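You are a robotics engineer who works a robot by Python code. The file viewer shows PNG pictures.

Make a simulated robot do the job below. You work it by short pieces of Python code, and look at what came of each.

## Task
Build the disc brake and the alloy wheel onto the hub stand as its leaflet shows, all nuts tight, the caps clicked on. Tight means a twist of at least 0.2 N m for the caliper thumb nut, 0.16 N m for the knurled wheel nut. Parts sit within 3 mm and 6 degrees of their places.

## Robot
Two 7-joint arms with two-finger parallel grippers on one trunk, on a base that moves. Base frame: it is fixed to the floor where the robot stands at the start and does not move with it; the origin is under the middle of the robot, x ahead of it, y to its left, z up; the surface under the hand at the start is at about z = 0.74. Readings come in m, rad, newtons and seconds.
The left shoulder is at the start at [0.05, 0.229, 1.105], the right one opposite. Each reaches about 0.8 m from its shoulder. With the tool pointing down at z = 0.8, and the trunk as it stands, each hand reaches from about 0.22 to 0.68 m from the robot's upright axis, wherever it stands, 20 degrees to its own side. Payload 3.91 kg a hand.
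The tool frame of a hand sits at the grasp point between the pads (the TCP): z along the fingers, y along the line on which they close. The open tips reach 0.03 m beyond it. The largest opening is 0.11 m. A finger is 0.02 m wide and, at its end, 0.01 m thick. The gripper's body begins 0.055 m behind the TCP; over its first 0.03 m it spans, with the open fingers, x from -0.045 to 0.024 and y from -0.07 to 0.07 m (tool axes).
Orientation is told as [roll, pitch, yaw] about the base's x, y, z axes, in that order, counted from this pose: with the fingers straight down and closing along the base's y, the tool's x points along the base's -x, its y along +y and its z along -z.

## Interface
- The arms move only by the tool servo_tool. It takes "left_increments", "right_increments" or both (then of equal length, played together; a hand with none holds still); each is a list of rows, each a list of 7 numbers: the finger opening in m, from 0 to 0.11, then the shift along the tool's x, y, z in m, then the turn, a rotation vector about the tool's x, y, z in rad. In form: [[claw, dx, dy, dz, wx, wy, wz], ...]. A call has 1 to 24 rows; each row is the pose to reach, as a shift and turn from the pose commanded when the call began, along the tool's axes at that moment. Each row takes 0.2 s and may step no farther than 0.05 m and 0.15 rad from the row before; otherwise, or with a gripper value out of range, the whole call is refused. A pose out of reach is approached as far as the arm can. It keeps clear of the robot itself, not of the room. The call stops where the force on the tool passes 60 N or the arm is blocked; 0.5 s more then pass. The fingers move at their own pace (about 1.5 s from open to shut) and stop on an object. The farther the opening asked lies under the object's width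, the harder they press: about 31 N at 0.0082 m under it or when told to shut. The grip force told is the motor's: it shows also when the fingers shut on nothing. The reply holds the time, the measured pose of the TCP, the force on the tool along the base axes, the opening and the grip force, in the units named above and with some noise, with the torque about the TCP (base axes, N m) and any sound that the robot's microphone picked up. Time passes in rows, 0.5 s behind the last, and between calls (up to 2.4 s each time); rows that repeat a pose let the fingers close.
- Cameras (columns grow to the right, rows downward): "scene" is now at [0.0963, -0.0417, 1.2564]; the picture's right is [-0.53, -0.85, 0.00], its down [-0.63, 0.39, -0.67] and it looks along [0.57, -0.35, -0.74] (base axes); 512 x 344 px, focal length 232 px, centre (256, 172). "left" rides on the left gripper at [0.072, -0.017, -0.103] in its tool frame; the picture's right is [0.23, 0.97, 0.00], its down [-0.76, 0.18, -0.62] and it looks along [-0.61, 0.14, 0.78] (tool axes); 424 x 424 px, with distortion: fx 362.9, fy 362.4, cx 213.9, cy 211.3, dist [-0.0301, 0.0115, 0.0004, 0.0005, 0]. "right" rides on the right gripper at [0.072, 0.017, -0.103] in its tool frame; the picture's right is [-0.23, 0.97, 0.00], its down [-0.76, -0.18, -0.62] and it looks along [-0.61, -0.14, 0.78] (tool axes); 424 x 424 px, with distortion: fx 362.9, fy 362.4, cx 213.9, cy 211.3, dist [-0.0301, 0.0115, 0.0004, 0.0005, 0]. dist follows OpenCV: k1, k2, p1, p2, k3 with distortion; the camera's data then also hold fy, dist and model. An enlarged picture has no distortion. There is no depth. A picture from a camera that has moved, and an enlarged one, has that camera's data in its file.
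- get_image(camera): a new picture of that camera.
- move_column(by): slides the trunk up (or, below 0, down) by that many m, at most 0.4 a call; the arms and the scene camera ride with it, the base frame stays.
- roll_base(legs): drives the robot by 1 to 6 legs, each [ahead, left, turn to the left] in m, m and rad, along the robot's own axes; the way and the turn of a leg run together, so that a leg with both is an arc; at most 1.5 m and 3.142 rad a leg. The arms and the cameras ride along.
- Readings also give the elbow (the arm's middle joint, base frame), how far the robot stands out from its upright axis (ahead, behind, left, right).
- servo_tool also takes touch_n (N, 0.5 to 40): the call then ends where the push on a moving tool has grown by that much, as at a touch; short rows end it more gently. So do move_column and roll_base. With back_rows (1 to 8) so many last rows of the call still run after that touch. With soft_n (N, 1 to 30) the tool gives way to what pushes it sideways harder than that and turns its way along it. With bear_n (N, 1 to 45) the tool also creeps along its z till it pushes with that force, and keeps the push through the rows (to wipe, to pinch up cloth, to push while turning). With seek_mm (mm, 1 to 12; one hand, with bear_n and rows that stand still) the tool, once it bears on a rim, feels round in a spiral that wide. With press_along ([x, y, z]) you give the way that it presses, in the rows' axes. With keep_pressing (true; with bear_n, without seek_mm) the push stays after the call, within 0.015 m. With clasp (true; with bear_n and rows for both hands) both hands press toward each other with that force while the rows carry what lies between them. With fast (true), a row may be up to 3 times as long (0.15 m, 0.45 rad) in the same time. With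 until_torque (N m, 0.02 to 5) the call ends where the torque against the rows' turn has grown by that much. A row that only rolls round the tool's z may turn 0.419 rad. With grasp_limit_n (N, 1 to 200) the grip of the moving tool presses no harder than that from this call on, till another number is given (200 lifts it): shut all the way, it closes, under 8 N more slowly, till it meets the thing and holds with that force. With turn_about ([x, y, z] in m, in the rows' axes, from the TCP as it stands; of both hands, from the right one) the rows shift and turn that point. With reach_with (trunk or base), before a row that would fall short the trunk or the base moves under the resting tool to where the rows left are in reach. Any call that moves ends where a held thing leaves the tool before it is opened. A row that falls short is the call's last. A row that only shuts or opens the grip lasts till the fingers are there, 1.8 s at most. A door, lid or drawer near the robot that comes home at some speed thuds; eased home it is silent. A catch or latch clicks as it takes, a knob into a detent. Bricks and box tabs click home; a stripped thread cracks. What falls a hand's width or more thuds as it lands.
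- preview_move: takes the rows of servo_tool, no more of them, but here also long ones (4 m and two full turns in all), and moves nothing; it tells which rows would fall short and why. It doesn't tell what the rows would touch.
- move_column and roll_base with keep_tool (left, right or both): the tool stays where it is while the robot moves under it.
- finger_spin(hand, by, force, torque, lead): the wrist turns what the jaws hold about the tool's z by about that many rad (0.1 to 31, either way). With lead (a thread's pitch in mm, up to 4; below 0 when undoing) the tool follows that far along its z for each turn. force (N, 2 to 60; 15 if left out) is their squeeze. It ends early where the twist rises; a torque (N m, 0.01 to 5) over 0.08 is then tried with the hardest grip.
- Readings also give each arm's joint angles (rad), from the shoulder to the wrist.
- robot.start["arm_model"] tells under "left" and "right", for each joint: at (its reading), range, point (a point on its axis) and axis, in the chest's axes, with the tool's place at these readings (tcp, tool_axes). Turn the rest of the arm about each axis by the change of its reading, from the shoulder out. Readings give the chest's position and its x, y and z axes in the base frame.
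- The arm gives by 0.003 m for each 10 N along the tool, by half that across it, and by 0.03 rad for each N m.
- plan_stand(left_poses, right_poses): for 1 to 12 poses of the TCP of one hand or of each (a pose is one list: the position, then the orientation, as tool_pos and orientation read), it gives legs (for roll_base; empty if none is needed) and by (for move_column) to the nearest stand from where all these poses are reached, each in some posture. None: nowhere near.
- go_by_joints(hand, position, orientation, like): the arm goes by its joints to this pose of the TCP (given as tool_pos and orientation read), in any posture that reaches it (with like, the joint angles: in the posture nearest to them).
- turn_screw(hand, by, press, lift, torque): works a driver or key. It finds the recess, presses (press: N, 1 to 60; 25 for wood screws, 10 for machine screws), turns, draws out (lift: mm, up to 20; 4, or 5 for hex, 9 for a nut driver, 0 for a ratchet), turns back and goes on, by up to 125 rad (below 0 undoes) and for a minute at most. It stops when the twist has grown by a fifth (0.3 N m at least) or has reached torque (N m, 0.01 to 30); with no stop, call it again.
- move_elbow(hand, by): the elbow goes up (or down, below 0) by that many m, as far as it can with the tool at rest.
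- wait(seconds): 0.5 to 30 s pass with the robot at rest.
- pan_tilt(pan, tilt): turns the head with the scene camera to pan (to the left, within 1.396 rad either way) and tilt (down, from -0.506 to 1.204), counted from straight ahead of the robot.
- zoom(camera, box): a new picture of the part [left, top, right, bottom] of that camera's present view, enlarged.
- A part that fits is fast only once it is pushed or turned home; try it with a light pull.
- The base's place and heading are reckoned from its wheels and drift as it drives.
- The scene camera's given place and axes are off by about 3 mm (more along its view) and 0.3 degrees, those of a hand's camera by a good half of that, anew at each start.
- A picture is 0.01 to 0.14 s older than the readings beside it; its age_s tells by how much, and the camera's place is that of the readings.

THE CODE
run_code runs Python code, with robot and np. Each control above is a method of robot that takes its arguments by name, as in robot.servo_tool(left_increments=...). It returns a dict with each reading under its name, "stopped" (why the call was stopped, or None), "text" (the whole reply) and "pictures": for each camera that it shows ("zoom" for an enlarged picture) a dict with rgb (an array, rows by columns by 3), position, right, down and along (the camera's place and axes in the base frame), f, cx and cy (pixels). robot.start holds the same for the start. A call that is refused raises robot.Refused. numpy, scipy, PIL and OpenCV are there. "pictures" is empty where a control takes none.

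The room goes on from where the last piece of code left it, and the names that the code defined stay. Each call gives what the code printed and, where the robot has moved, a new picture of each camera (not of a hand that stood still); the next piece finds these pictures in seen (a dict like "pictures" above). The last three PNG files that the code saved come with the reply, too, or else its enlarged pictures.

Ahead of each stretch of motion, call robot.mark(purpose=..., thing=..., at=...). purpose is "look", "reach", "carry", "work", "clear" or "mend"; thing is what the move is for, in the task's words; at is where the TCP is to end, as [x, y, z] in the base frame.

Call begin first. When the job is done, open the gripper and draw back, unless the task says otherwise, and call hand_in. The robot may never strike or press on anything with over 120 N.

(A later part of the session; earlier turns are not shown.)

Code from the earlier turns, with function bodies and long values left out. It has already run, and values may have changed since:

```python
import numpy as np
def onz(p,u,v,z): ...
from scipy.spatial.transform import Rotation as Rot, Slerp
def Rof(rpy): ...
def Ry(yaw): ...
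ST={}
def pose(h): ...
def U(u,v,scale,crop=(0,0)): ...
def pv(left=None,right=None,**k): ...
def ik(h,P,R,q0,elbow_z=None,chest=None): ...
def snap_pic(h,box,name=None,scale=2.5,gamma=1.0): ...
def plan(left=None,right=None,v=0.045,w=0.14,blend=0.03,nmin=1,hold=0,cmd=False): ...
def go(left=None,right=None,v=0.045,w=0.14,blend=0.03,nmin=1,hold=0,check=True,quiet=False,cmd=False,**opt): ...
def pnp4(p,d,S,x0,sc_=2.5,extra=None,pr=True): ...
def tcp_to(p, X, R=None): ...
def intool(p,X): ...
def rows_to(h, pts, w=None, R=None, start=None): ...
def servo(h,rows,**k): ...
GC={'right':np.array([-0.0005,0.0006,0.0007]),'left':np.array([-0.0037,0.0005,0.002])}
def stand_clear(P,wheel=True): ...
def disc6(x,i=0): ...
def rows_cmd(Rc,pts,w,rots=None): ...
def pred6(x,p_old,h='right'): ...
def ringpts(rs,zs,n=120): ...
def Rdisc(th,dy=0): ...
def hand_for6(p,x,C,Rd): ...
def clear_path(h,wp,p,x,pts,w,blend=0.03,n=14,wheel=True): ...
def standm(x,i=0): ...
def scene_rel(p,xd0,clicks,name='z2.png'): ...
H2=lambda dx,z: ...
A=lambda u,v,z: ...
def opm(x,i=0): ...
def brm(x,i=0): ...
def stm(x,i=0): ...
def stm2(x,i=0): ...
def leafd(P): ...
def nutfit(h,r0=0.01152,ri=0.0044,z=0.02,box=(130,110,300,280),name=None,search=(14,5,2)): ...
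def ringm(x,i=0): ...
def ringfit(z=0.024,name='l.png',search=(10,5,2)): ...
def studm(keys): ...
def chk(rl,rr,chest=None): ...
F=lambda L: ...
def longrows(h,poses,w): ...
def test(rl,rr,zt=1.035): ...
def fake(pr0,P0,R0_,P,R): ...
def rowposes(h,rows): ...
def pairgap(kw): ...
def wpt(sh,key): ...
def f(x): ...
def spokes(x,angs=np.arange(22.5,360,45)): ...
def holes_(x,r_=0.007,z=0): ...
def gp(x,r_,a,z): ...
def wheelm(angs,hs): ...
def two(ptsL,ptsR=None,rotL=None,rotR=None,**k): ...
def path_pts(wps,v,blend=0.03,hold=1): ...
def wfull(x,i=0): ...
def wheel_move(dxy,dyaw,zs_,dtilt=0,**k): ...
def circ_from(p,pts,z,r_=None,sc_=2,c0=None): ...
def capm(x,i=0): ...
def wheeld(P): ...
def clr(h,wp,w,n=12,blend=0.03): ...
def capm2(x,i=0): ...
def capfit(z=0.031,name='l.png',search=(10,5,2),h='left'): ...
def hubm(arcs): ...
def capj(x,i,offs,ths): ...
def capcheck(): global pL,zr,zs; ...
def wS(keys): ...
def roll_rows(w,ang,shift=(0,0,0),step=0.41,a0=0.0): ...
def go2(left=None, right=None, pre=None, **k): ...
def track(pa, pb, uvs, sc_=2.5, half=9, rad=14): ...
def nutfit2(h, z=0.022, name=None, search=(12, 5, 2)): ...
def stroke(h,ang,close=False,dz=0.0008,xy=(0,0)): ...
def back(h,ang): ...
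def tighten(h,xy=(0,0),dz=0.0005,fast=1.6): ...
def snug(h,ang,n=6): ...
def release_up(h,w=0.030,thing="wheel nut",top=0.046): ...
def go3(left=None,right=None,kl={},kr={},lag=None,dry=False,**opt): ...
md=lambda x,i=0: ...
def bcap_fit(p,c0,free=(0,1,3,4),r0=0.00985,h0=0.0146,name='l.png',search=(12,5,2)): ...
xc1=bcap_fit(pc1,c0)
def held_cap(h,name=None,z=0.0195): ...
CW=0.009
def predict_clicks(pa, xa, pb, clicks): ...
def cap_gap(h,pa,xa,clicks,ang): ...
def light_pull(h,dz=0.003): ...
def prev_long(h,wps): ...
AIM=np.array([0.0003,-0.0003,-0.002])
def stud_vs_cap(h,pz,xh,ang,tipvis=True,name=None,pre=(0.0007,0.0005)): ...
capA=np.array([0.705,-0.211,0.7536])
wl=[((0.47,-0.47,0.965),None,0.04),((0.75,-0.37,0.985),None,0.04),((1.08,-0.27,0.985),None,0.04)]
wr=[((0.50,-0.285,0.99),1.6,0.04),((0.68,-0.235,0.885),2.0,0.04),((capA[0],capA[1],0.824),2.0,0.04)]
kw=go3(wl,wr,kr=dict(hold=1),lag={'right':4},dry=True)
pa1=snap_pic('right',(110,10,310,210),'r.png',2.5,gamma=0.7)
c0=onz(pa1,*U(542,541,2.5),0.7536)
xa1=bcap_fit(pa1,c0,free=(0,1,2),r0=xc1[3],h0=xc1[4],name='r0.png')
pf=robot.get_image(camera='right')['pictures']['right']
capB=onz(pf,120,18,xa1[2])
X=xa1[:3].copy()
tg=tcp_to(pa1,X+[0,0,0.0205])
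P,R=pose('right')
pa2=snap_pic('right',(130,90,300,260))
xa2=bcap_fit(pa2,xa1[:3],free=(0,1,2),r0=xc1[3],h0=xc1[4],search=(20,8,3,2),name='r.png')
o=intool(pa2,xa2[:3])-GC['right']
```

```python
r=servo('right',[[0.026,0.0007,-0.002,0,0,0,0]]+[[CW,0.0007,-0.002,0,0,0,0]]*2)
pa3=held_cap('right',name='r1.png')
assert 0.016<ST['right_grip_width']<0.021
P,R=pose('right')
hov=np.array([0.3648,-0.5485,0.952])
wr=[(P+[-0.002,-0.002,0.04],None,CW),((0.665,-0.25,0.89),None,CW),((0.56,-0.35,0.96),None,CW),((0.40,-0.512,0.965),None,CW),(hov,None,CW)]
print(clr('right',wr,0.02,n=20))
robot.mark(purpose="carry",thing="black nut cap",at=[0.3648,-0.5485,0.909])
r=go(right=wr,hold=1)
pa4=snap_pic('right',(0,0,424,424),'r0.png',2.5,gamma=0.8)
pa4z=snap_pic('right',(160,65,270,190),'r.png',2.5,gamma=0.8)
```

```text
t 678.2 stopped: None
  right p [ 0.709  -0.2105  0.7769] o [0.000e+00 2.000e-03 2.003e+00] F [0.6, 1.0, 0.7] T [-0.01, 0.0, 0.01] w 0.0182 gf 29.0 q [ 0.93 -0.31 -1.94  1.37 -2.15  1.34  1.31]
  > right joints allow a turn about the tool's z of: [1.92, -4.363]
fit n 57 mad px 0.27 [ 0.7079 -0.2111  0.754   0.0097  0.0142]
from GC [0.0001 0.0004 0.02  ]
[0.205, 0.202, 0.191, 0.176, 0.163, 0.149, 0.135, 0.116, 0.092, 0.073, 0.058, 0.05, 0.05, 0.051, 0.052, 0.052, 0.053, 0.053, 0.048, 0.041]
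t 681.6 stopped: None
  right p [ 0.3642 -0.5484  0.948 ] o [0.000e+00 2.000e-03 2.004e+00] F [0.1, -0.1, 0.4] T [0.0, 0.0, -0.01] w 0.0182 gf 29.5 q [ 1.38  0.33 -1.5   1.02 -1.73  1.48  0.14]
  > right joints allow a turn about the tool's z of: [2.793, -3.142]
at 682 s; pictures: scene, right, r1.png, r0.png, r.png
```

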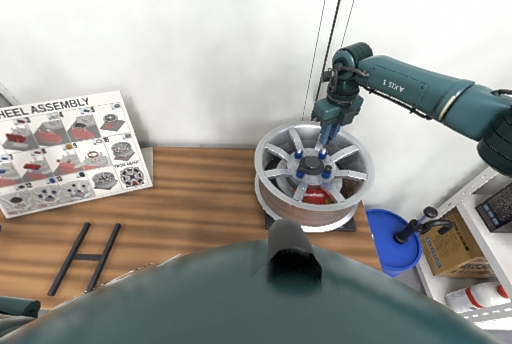

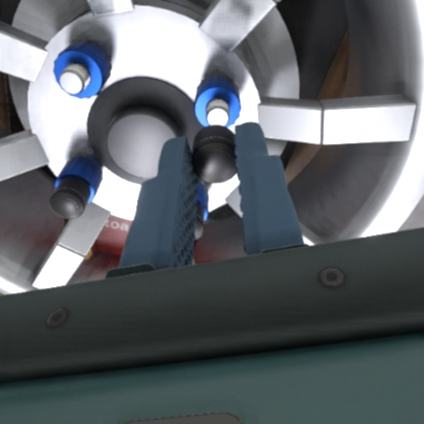

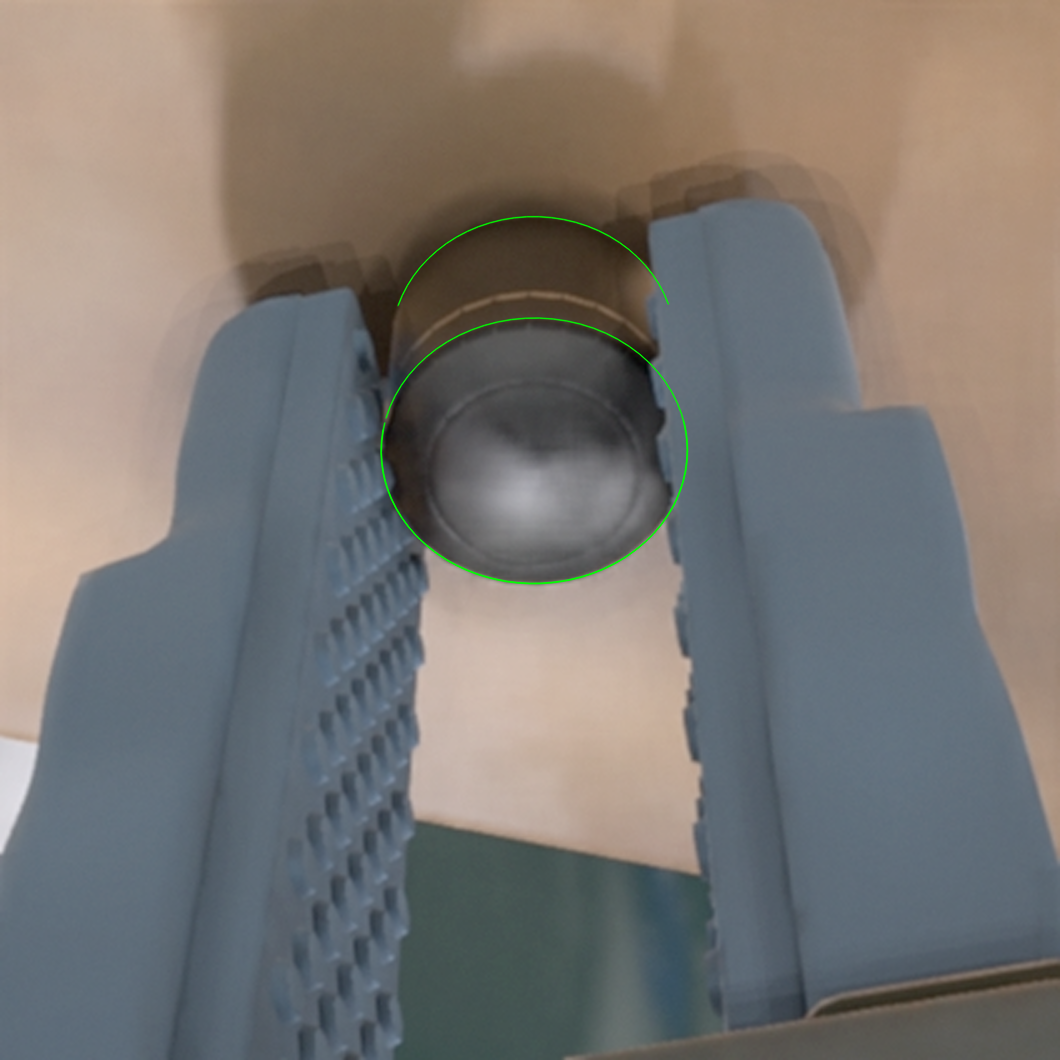

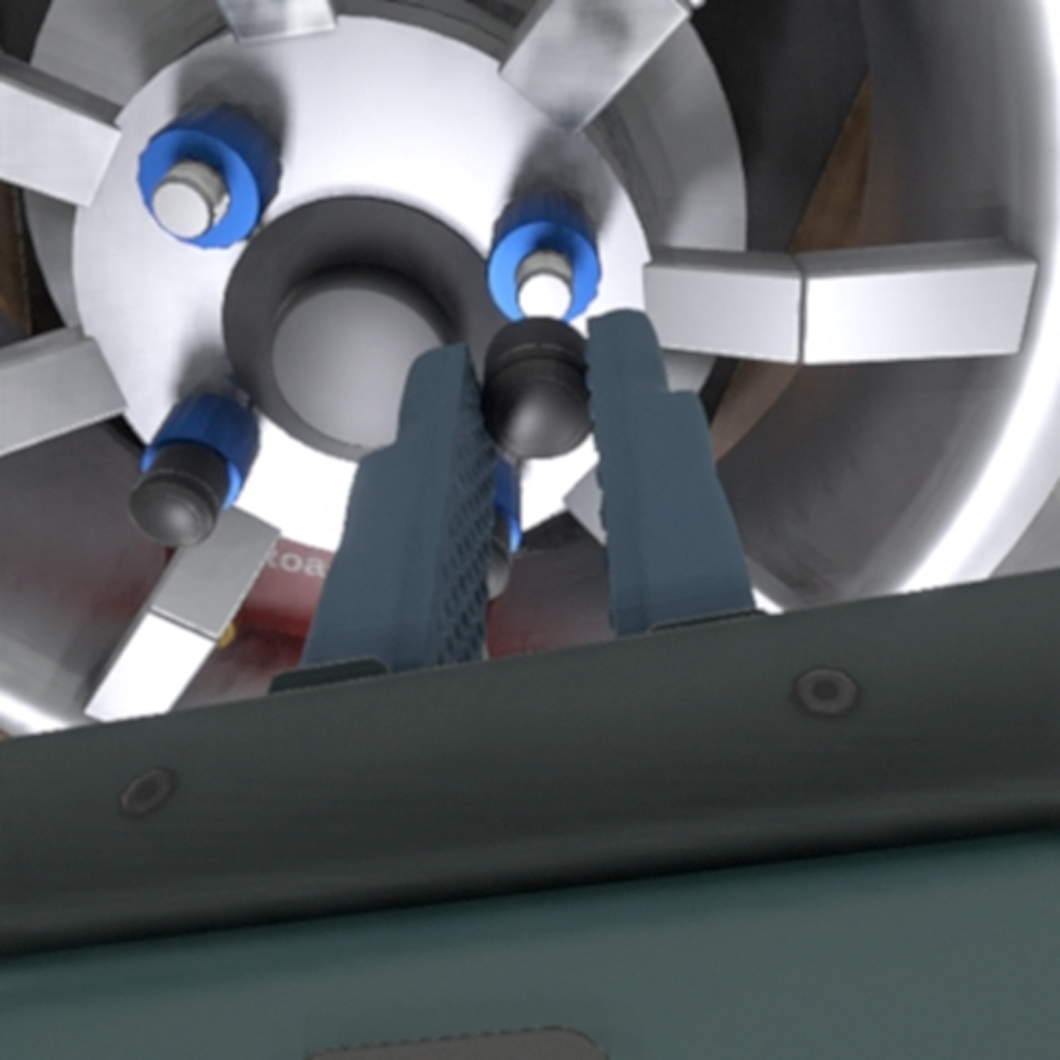

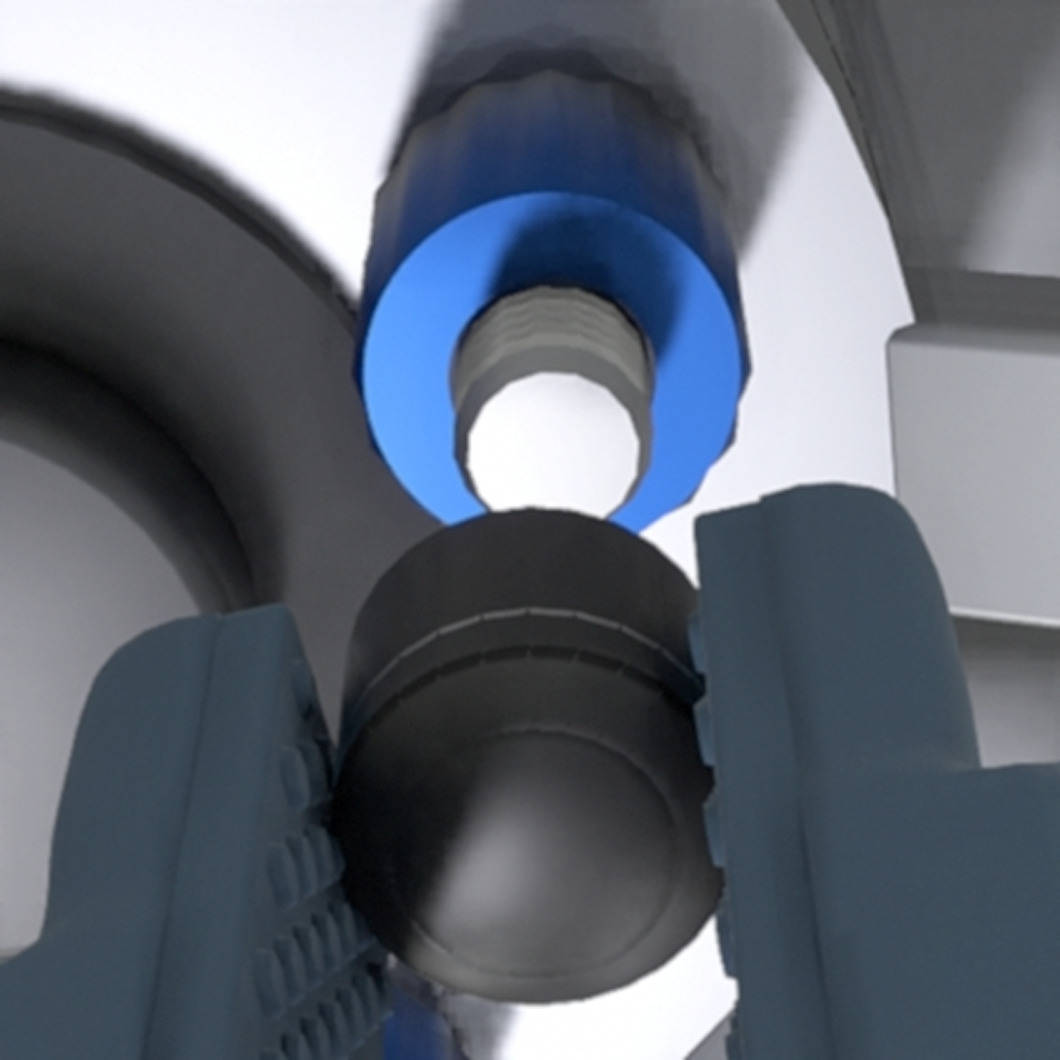

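```python
cwr={('r',202.5,1):(645,266),('k',202.5,1):(803,276),('k',202.5,-1):(803,363),('e',202.5,1):(1036,262),('e',202.5,-1):(1019,353),('r',247.5,1):(499,72),('r',247.5,-1):(575,131),
('r',292.5,1):(238,42),('r',292.5,-1):(335,30),('r',337.5,-1):(121,128),('r',337.5,1):(90,205),('r',22.5,-1):(95,338),('r',22.5,1):(126,409),('r',67.5,1):(280,532),('k',67.5,-1):(150,611),('k',67.5,1):(216,643),('e',67.5,-1):(85,714),('s',315):(182,208)}
xr_=pnp4(pa4,cwr,wS(cwr),[0.401,-0.5158,0.8515,-0.056])
d=stud_vs_cap('right',pa4z,xr_,225,name='r1.png',pre=(0,0))
e=d-AIM*[0,0,1]; print(e); assert np.abs(e[:2]).max()<0.007 and -0.036<e[2]<-0.02
P,R=pose('right')
r=go(right=[(P+[e[0],e[1],-0.014],None),(P+e+[0,0,0.003],None)],v=0.012,blend=0.008,hold=1)
def cap_gap(h,pa,xa,clicks,ang,pre=(0,0)):
    p=snap_pic(h,(0,0,424,424)); c=predict_clicks(pa,xa,p,clicks); print(len(c),'corners'); x=pnp4(p,c,wS(c),xa)
    pz=snap_pic(h,(160,80,270,190)); d=stud_vs_cap(h,pz,x,ang,tipvis=False,pre=pre); return p,x,c,d
pa5,xr_5,cwr5,d=cap_gap('right',pa4,xr_,cwr,225)
```

```text
[ 0.4002 -0.5134  0.8497 -0.0519] rms 0.89
fit n 73 mad px 0.46 [ 0.3639 -0.5467  0.8817]
model tip [ 0.3631 -0.5469  0.8817] fit [ 0.3639 -0.5467  0.8817] cap shift [0.0001 0.0001 0.    ] tip - mouth [-0.0015  0.0009 -0.0304]
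[-0.00150234  0.0009312  -0.02835987]
t 682.7 stopped: None
  right p [ 0.3619 -0.547   0.9258] o [0.000e+00 2.000e-03 2.003e+00] F [0.9, 1.0, 0.3] T [0.0, -0.01, -0.01] w 0.0182 gf 29.3 q [ 1.34  0.33 -1.51  1.   -1.75  1.44  0.13]
  > right joints allow a turn about the tool's z of: [2.793, -3.142]
11 corners
[ 0.3992 -0.5148  0.8496 -0.051 ] rms 0.90
fit n 34 mad px 0.57 [ 0.3631 -0.5474  0.8816]
model tip [ 0.3621 -0.5483  0.8816] fit [ 0.3631 -0.5474  0.8816] cap shift [0.     0.0002 0.    ] tip - mouth [ 0.0013  0.     -0.0068]
at 683 s; pictures: scene, right, r1.png, r.png
```

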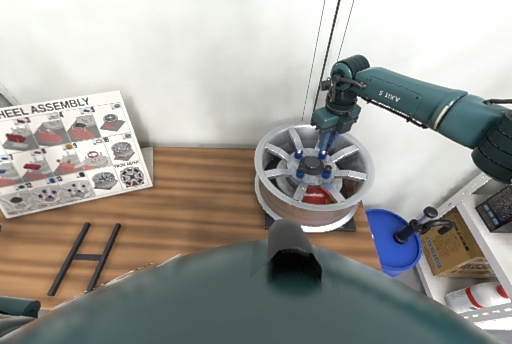

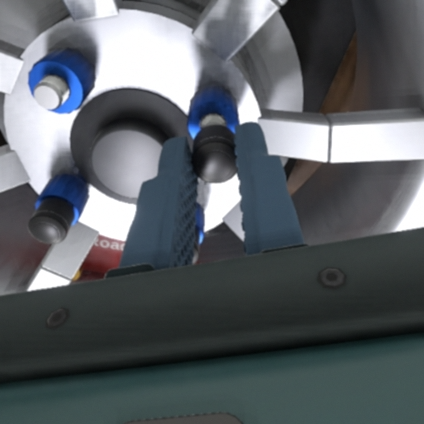

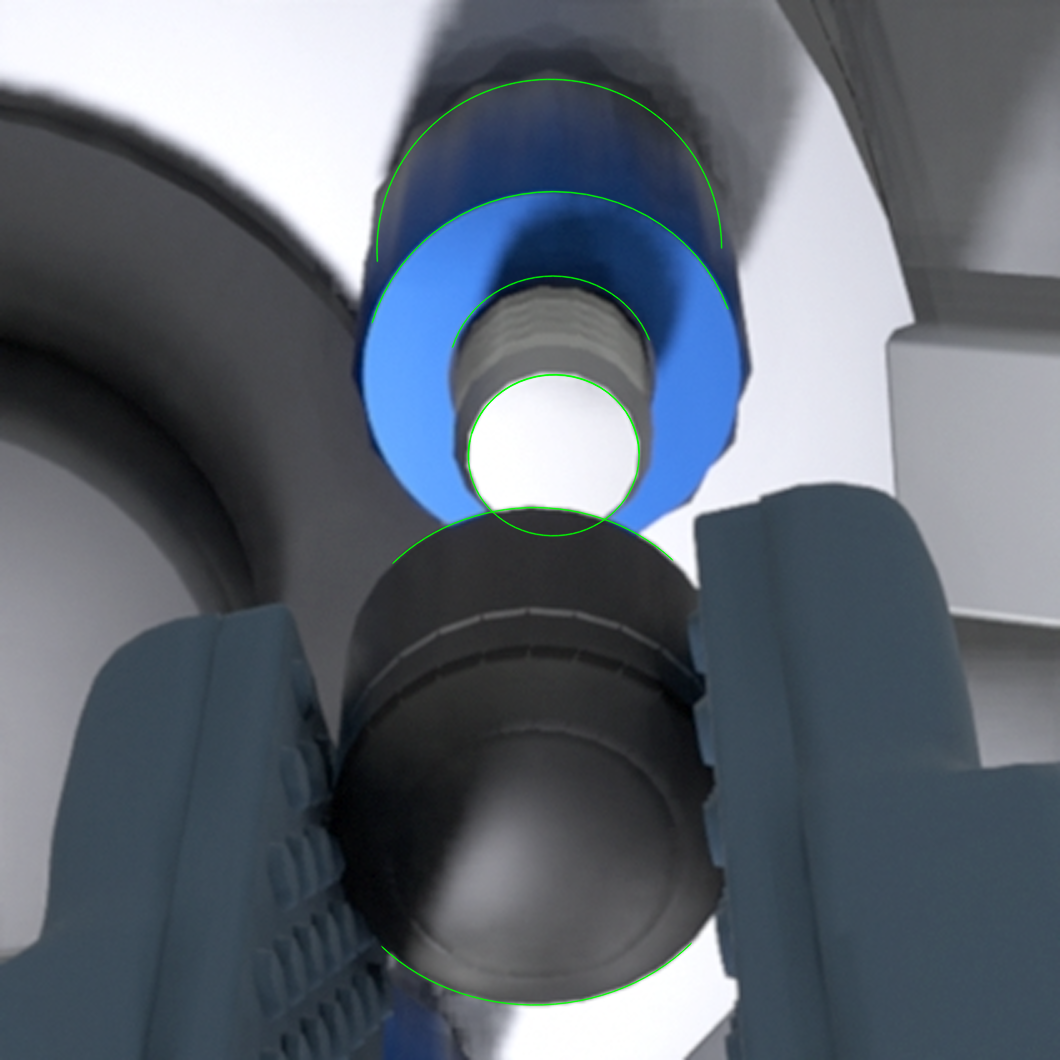

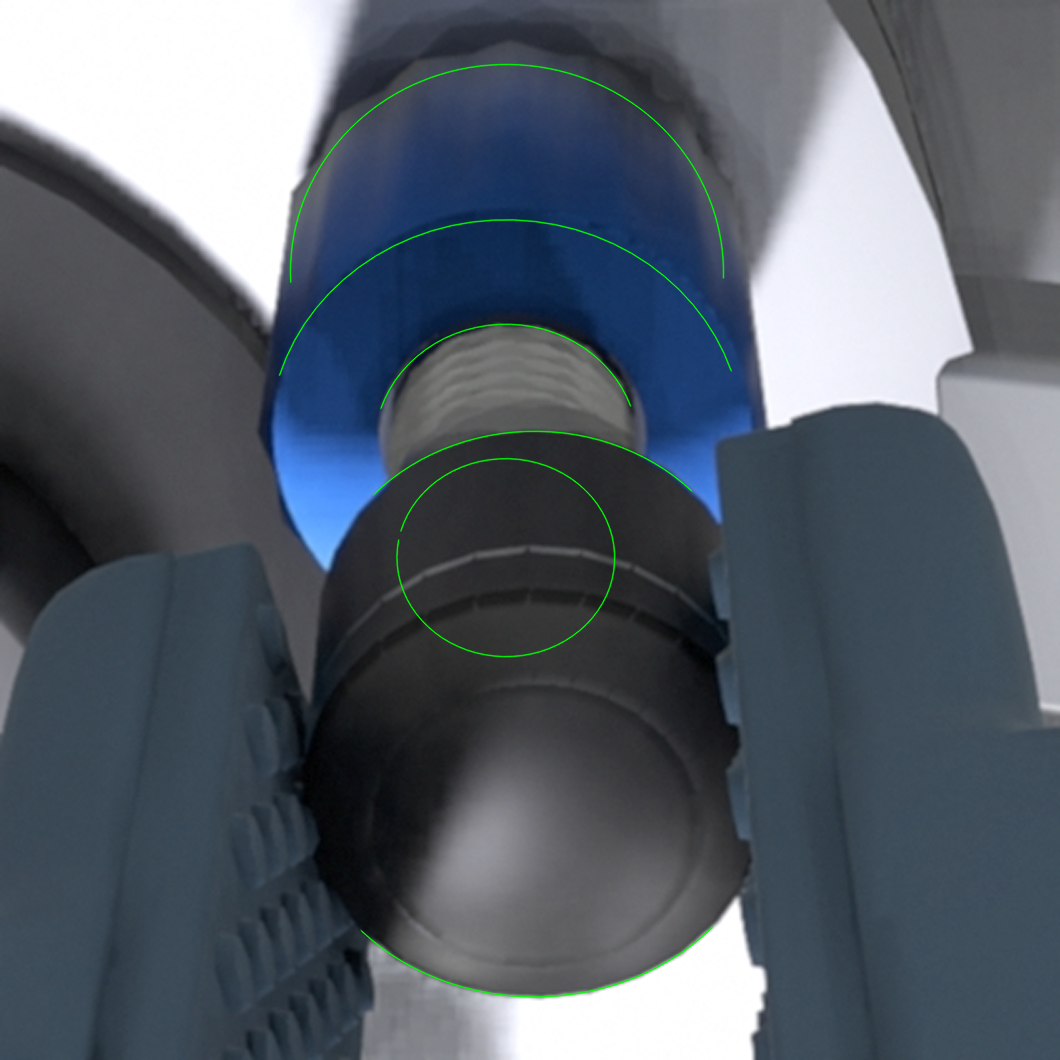

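```python
robot.mark(purpose="work",thing="black nut cap",at=[0.3632,-0.5476,0.910])
dx,dy=0.0012,-0.0006
pts=[[dx,dy,-z] for z in (0.001,0.003,0.005,0.007,0.009,0.011,0.013,0.015)]
r=servo('right',rows_to('right',pts),touch_n=5)
if 'snap' not in str(r.get('heard')):
    r=servo('right',[[CW,0,0,0,0,0,0]]*4,bear_n=18,seek_mm=3)
pz=snap_pic('right',(160,80,270,190),'r.png',2.5,gamma=0.8)
```

```text
t 684.8 stopped: None
  right p [ 0.365  -0.5481  0.9102] o [0.    0.004 2.004] F [-0.2, -3.7, 2.3] T [-0.05, -0.06, -0.01] w 0.0182 gf 29.1 q [ 1.32  0.31 -1.52  0.97 -1.76  1.41  0.12]
  > right joints allow a turn about the tool's z of: [2.967, -3.142]
  > heard: snap
at 685 s; pictures: scene, right, r.png
```

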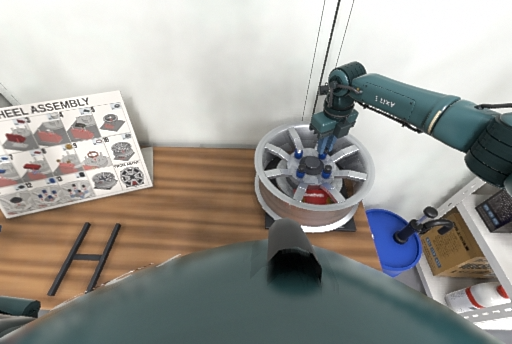

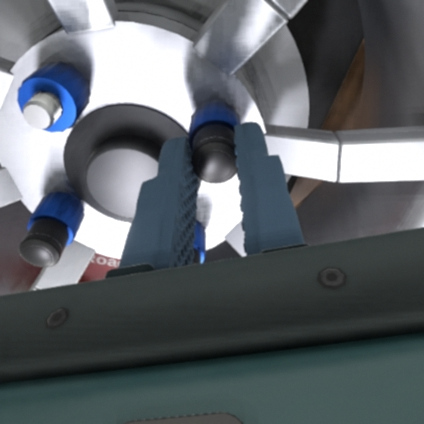

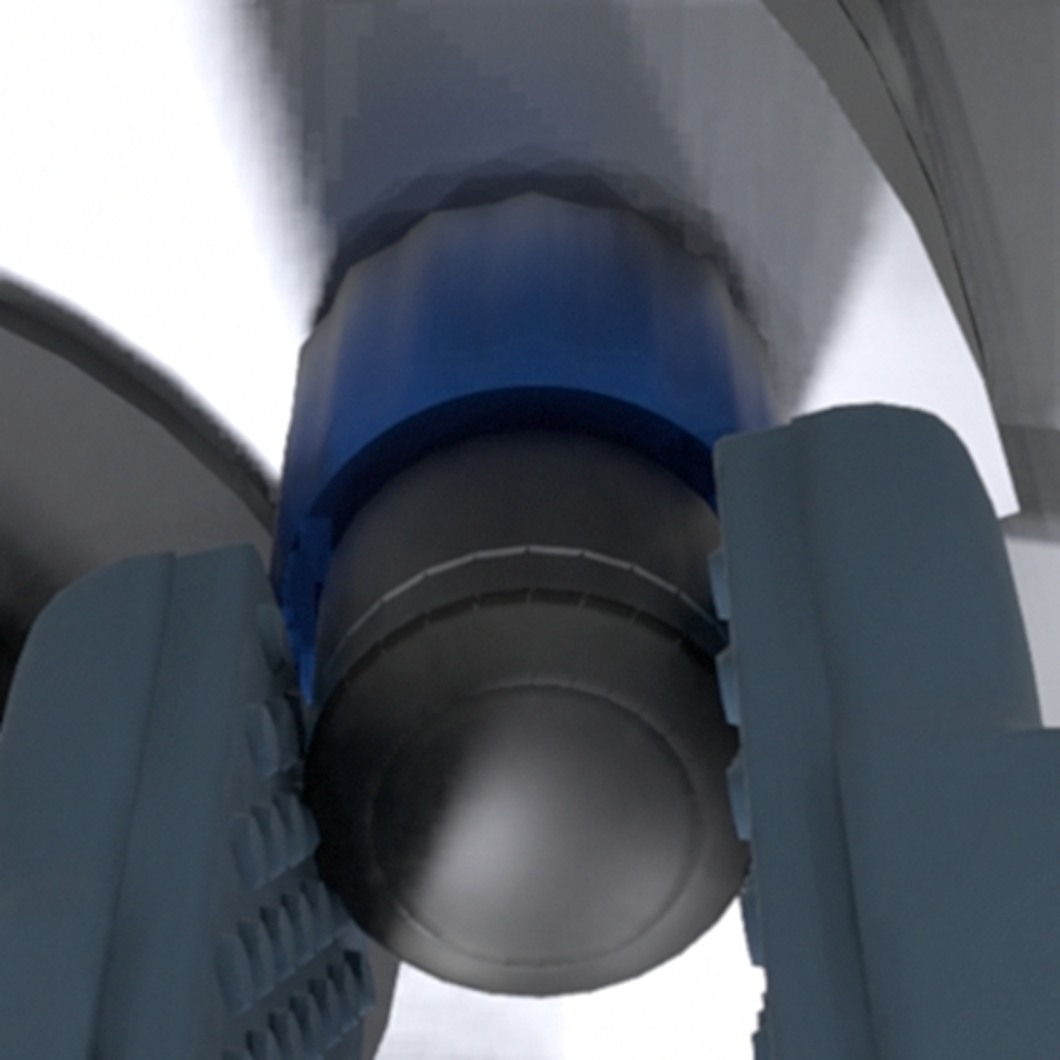

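```python
r=light_pull('right',0.0018)
```

```text
t 685.8 stopped: None
  right p [ 0.365  -0.5481  0.9102] o [2.000e-03 6.000e-03 2.003e+00] F [0.7, -6.1, 0.7] T [-0.03, -0.05, 0.01] w 0.0182 gf 29.1 q [ 1.32  0.31 -1.52  0.98 -1.76  1.41  0.12]
  > right joints allow a turn about the tool's z of: [2.967, -3.142]
   mean force [0.18, -5.18, -0.48] None
at 686 s; pictures: scene
```

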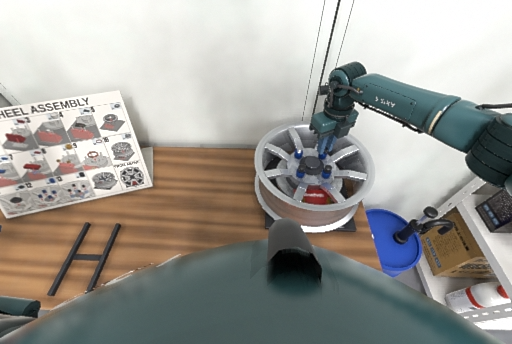

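```python
r=servo('right',rows_to('right',[[0,-0.0004,0.0006]]+[[0,-0.0006,0.0011]]*3)); print(r.get('right_mean force'),r.get('heard'))
```

```text
t 686.7 stopped: None
  right p [ 0.365  -0.5482  0.9102] o [1.000e-03 3.000e-03 2.003e+00] F [0.5, -4.6, -0.7] T [-0.04, -0.05, 0.0] w 0.0182 gf 29.0 q [ 1.32  0.31 -1.52  0.97 -1.76  1.41  0.12]
  > right joints allow a turn about the tool's z of: [2.967, -3.142]
[0.75, -3.87, -1.45] None
at 687 s; pictures: scene
```

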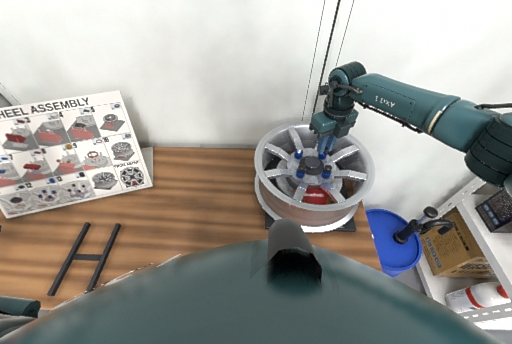

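```python
release_up('right',w=0.028,thing="black nut cap",top=0.04)
for al in (0.0,-0.05,-0.08,-0.11):
    RB=Rot.from_euler('y',al).as_matrix()@Ry(3.1)
    tz=RB[:,2]; gB=capB-0.021*tz; hB=gB+[-0.002,0,0.047]
    wr=[((0.40,-0.52,0.962),2.1,0.04),((0.60,-0.36,0.957),2.8,0.04),((0.715,-0.275,0.875),RB,0.04),(hB,RB,0.04)]
    print(al,tz.round(3)); pv(right=wr+[(gB,RB,0.04)])
    q,e_,er,el=ik('right',gB,RB,np.array([0.93,-0.31,-1.94,1.37,-2.15,1.34,0.2])); print(q.round(2),e_,el.round(3))
print(clr('right',wr,0.04,n=20))
```

```text
t 688.5 stopped: None
  right p [ 0.3637 -0.5458  0.9522] o [0.003 0.005 2.003] F [0.0, 0.5, 0.2] T [-0.02, -0.01, -0.03] w 0.0282 gf 0.1 q [ 1.38  0.35 -1.5   1.05 -1.73  1.49  0.15]
  > right joints allow a turn about the tool's z of: [2.793, -3.142]
0.0 [ 0.  0. -1.]
15 right hand would fall short: row 13, 14, 15 (row 13: the arm would meet the robot's body; short by 0.025 m and 0.0 rad; no clear posture reaches the last pose from here; it does with the base 0.0 m ahead and 0.1 to the left; it does with the tool turned by [-0.017, -0.262, 0.0] rad about the base axes; with reach_with the robot looks for a place from which the rows are in reach)
[ 0.63 -0.4  -1.57  1.1  -2.52  1.5  -0.12] 0.00650548714926965 [ 0.455 -0.183  0.998]
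-0.05 [ 0.05   0.    -0.999]
15 right hand would fall short: row 13, 14, 15 (row 13: the arm would meet the robot's body; short by 0.011 m and 0.0 rad; the last pose is in reach with the trunk moved by -0.15 m; with reach_with the robot looks for a place from which the rows are in reach)
[ 0.68 -0.4  -1.62  1.1  -2.44  1.43 -0.09] 4.621802285107811e-07 [ 0.452 -0.193  1.005]
-0.08 [ 0.08   0.    -0.997]
15 right hand would fall short: row 14, 15 (row 14: the arm would meet the robot's body; short by 0.009 m and 0.0 rad; the last pose is in reach with the trunk moved by -0.1 m; with reach_with the robot looks for a place from which the rows are in reach)
[ 0.7  -0.38 -1.65  1.13 -2.4   1.4  -0.07] 3.3904412070405586e-07 [ 0.445 -0.199  1.007]
-0.11 [ 0.11   0.    -0.994]
15 every row is in reach
[ 0.72 -0.35 -1.67  1.16 -2.38  1.36 -0.05] 1.4350026538743072e-07 [ 0.439 -0.204  1.008]
[0.041, 0.047, 0.05, 0.05, 0.05, 0.049, 0.049, 0.048, 0.047, 0.048, 0.059, 0.076, 0.095, 0.117, 0.137, 0.151, 0.168, 0.185, 0.201, 0.218]
at 689 s; pictures: scene, right
```

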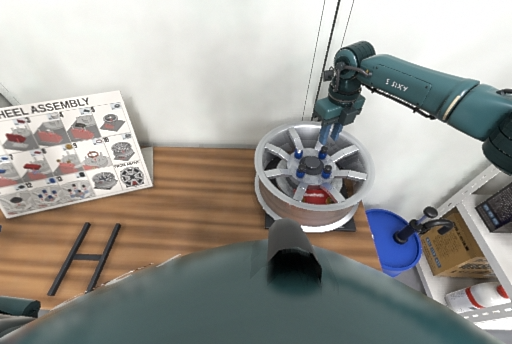

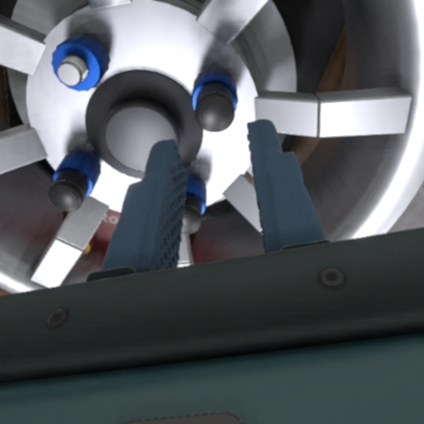

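```python
RB=Rot.from_euler('y',-0.16).as_matrix()@Ry(3.1)
tz=RB[:,2]; gB=capB-0.0215*tz; hB=gB+[-0.002,0,0.047]
wr=[((0.40,-0.52,0.962),2.1,0.04),((0.60,-0.36,0.957),2.8,0.04),((0.715,-0.275,0.875),RB,0.04),(hB,RB,0.04)]
kw=plan(right=wr+[(gB+[0.005,0,0],RB,0.04)]); t=robot.preview_move(**kw)['text']; print(t)
assert 'every row is in reach' in t
robot.mark(purpose="reach",thing="black nut cap",at=[float(a) for a in gB])
r=go(right=wr,hold=1)
pb1=snap_pic('right',(110,10,310,210),'r.png',2.5,gamma=0.7)
```

```text
every row is in reach
t 691.8 stopped: None
  right p [ 0.7518 -0.2438  0.8233] o [-0.015  0.157  3.1  ] F [0.0, 0.5, -0.9] T [-0.01, -0.02, 0.03] w 0.0403 gf 0.1 q [ 1.04 -0.34 -1.86  1.35 -2.05  1.23  0.16]
  > right joints allow a turn about the tool's z of: [2.967, -3.142]
at 692 s; pictures: scene, right, r.png
```

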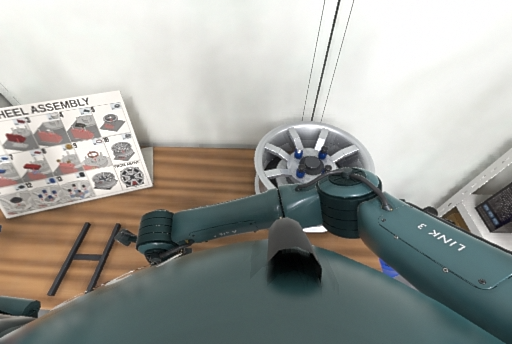

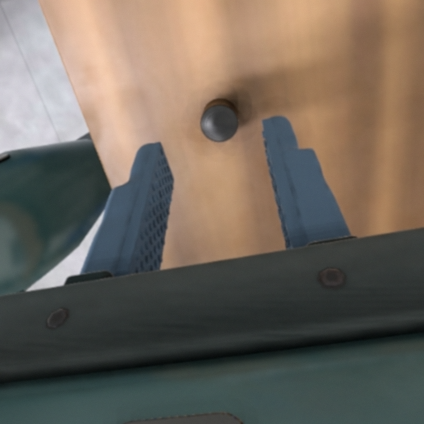

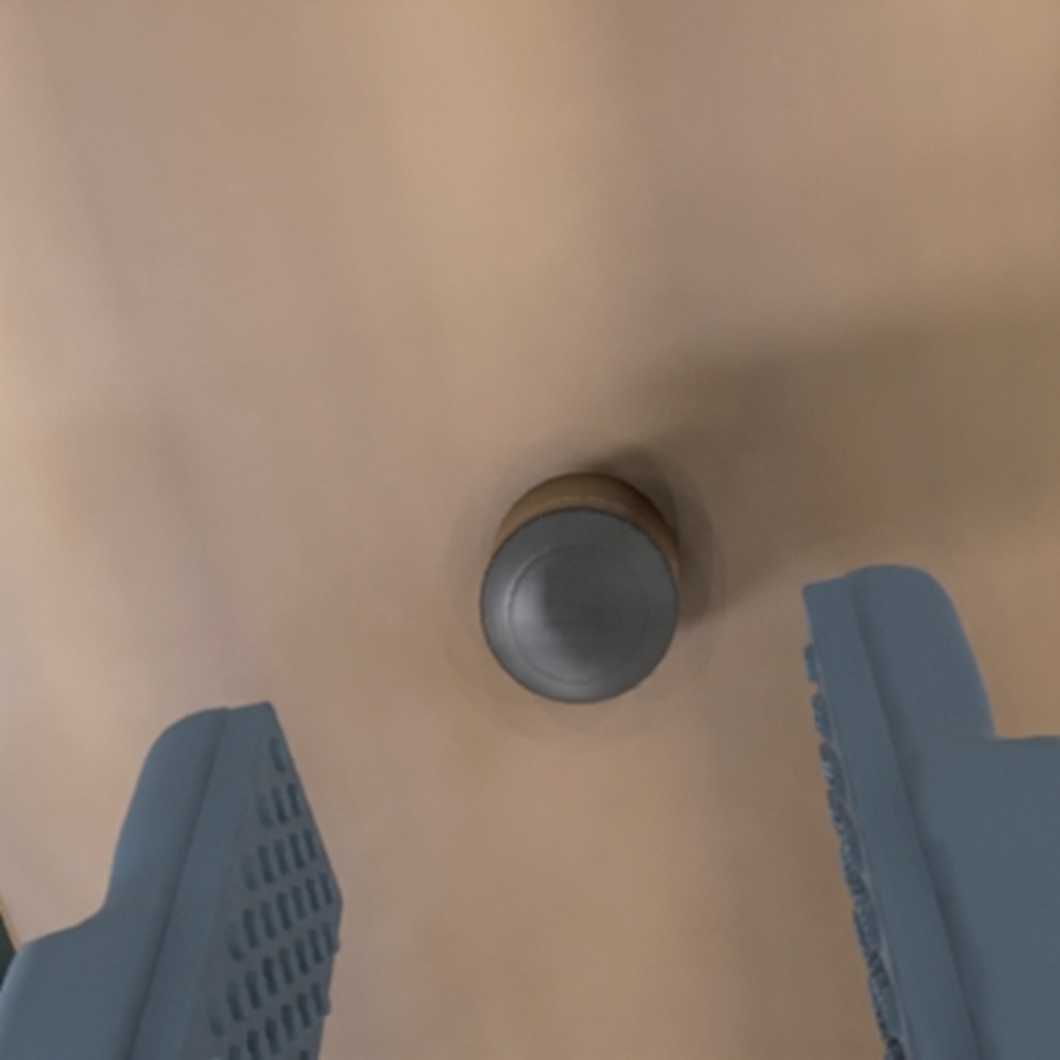

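```python
c0=onz(pb1,*U(579,604,2.5),0.7536)
xb1=bcap_fit(pb1,c0,free=(0,1,2),r0=xc1[3],h0=xc1[4],name='r0.png')
X=xb1[:3].copy(); assert abs(X[2]-0.7536)<0.004
RB=Rof([0,0.16,3.1]); print(RB[:,1].round(4),RB[:,2].round(4))
tg=tcp_to(pb1,X-0.021*RB[:,2],R=RB); P,R=pose('right'); print(tg,tg-P)
r=go(right=[(tg+[0,0,0.02],RB,0.032),(tg,RB,0.032)],v=0.016,blend=0.012,hold=1)
pb2=snap_pic('right',(130,90,300,260))
xb2_=bcap_fit(pb2,xb1[:3],free=(0,1,2),r0=xc1[3],h0=xc1[4],search=(20,8,3,2),name='r.png')
o=intool(pb2,xb2_[:3])-GC['right']; print('from GC',o)
```

```text
fit n 79 mad px 0.23 [ 0.7582 -0.2424  0.7527  0.0097  0.0142]
[-0.0416 -0.9991  0.    ] [ 0.1592 -0.0066 -0.9872]
[ 0.75333566 -0.24382646  0.77605838] [ 1.53566154e-03 -2.64648834e-05 -4.72416154e-02]
t 693.3 stopped: None
  right p [ 0.7539 -0.2437  0.7748] o [-1.000e-03  1.630e-01  3.095e+00] F [0.3, -0.1, 0.0] T [0.0, 0.0, -0.01] w 0.0325 gf 0.0 q [ 0.93 -0.36 -1.9   1.21 -2.13  1.15  0.11]
  > right joints allow a turn about the tool's z of: [2.443, 0.0]
fit n 68 mad px 0.18 [ 0.7565 -0.2433  0.751   0.0097  0.0142]
from GC [-0.00095077 -0.00094443  0.02143073]
at 693 s; pictures: scene, right, r0.png, r.png
```

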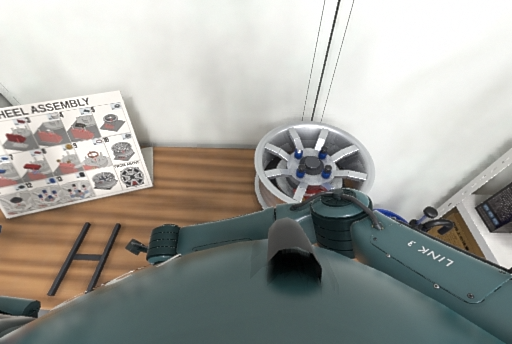

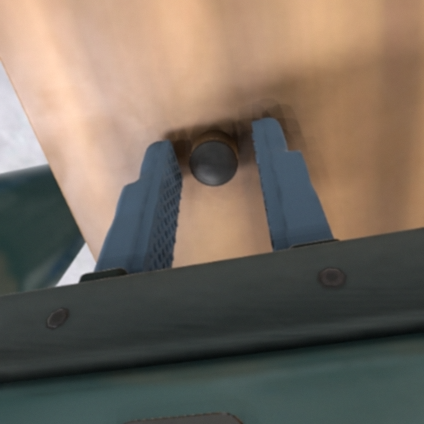

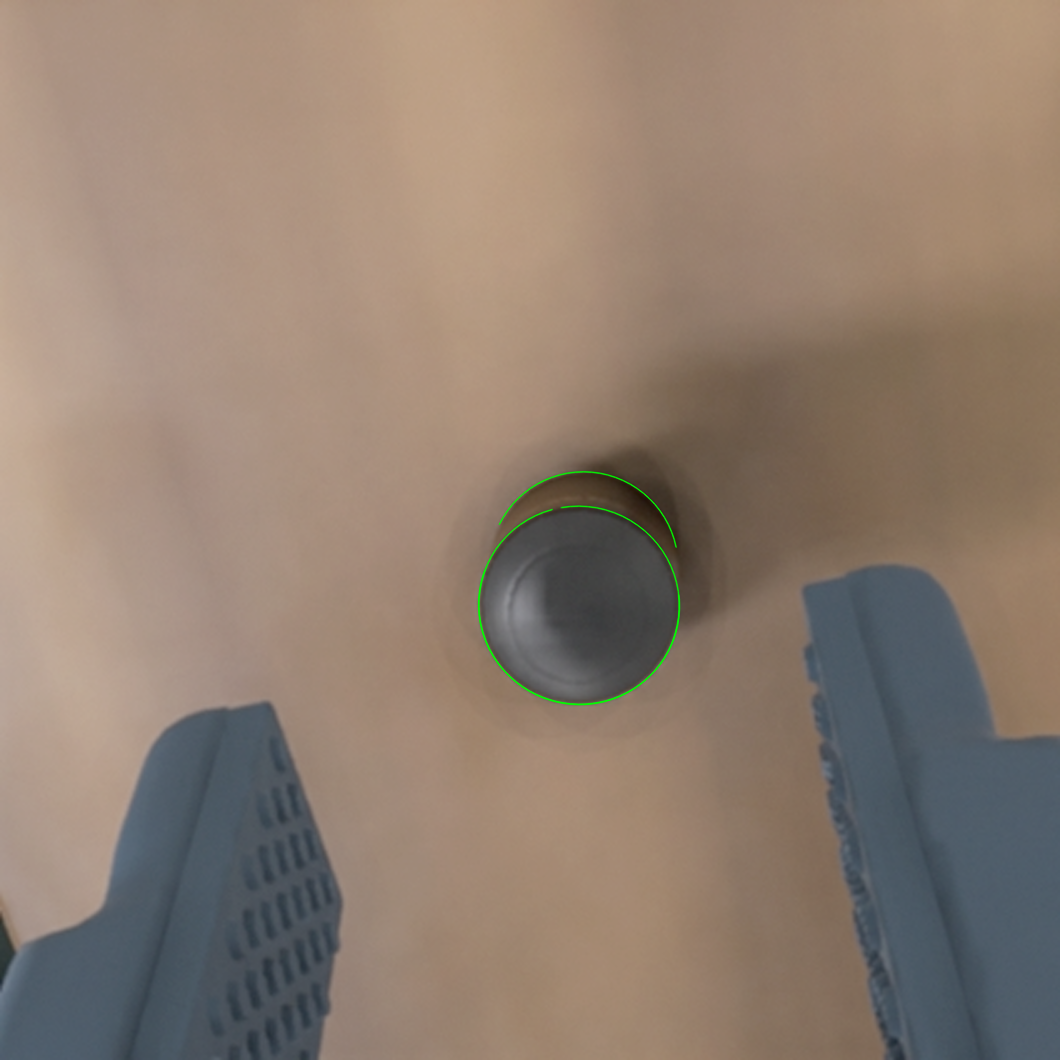

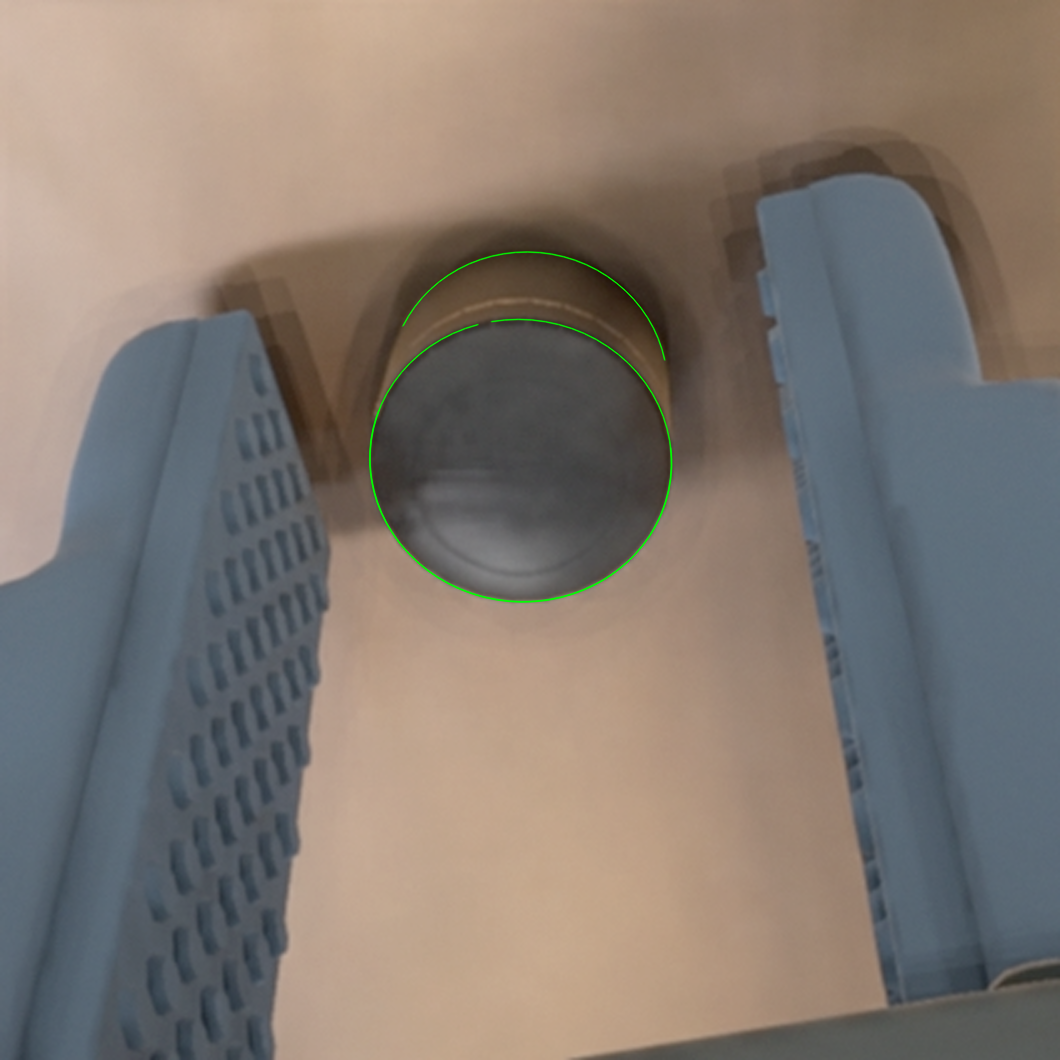

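```python
r=servo('right',[[0.026,-0.0007,-0.0008,0.0006,0,0,0]]+[[CW,-0.0007,-0.0008,0.0006,0,0,0]]*2)
pb3=held_cap('right',name='r1.png',z=0.021)
assert 0.016<ST['right_grip_width']<0.021
P,R=pose('right'); RG_=R.copy()
hov=np.array([0.432,-0.5523,0.954])
wr=[(P+[-0.004,-0.003,0.04],None,CW),((0.715,-0.285,0.885),None,CW),((0.60,-0.385,0.96),None,CW),((0.465,-0.518,0.965),None,CW),(hov,None,CW)]
print(clr('right',wr,0.02,n=20))
robot.mark(purpose="carry",thing="black nut cap",at=[0.432,-0.5523,0.910])
r=go(right=wr,hold=1)
pb4=snap_pic('right',(0,0,424,424),'r0.png',2.5,gamma=0.8)
pb4z=snap_pic('right',(160,70,275,195),'r.png',2.5,gamma=0.8)
```

```text
t 694.2 stopped: None
  right p [ 0.7541 -0.2426  0.7755] o [-1.000e-03  1.630e-01  3.095e+00] F [-1.0, -0.7, 0.5] T [-0.01, 0.0, -0.02] w 0.0182 gf 30.1 q [ 0.94 -0.36 -1.9   1.22 -2.13  1.15  0.11]
  > right joints allow a turn about the tool's z of: [2.443, -0.175]
fit n 57 mad px 0.31 [ 0.7584 -0.2426  0.7496  0.0097  0.0142]
from GC [-0.0019 -0.0002  0.0234]
[0.202, 0.209, 0.203, 0.19, 0.177, 0.162, 0.146, 0.133, 0.121, 0.099, 0.081, 0.065, 0.052, 0.05, 0.05, 0.051, 0.052, 0.052, 0.048, 0.042]
t 697.5 stopped: None
  right p [ 0.4339 -0.5517  0.9537] o [-1.000e-03  1.630e-01  3.095e+00] F [0.9, 0.7, 0.3] T [0.05, 0.06, 0.02] w 0.0182 gf 29.8 q [ 1.37  0.24 -1.47  0.98 -1.63  1.4  -0.92]
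  > right joints allow a turn about the tool's z of: [3.84, -2.094]
at 698 s; pictures: scene, right, r1.png, r0.png, r.png
```

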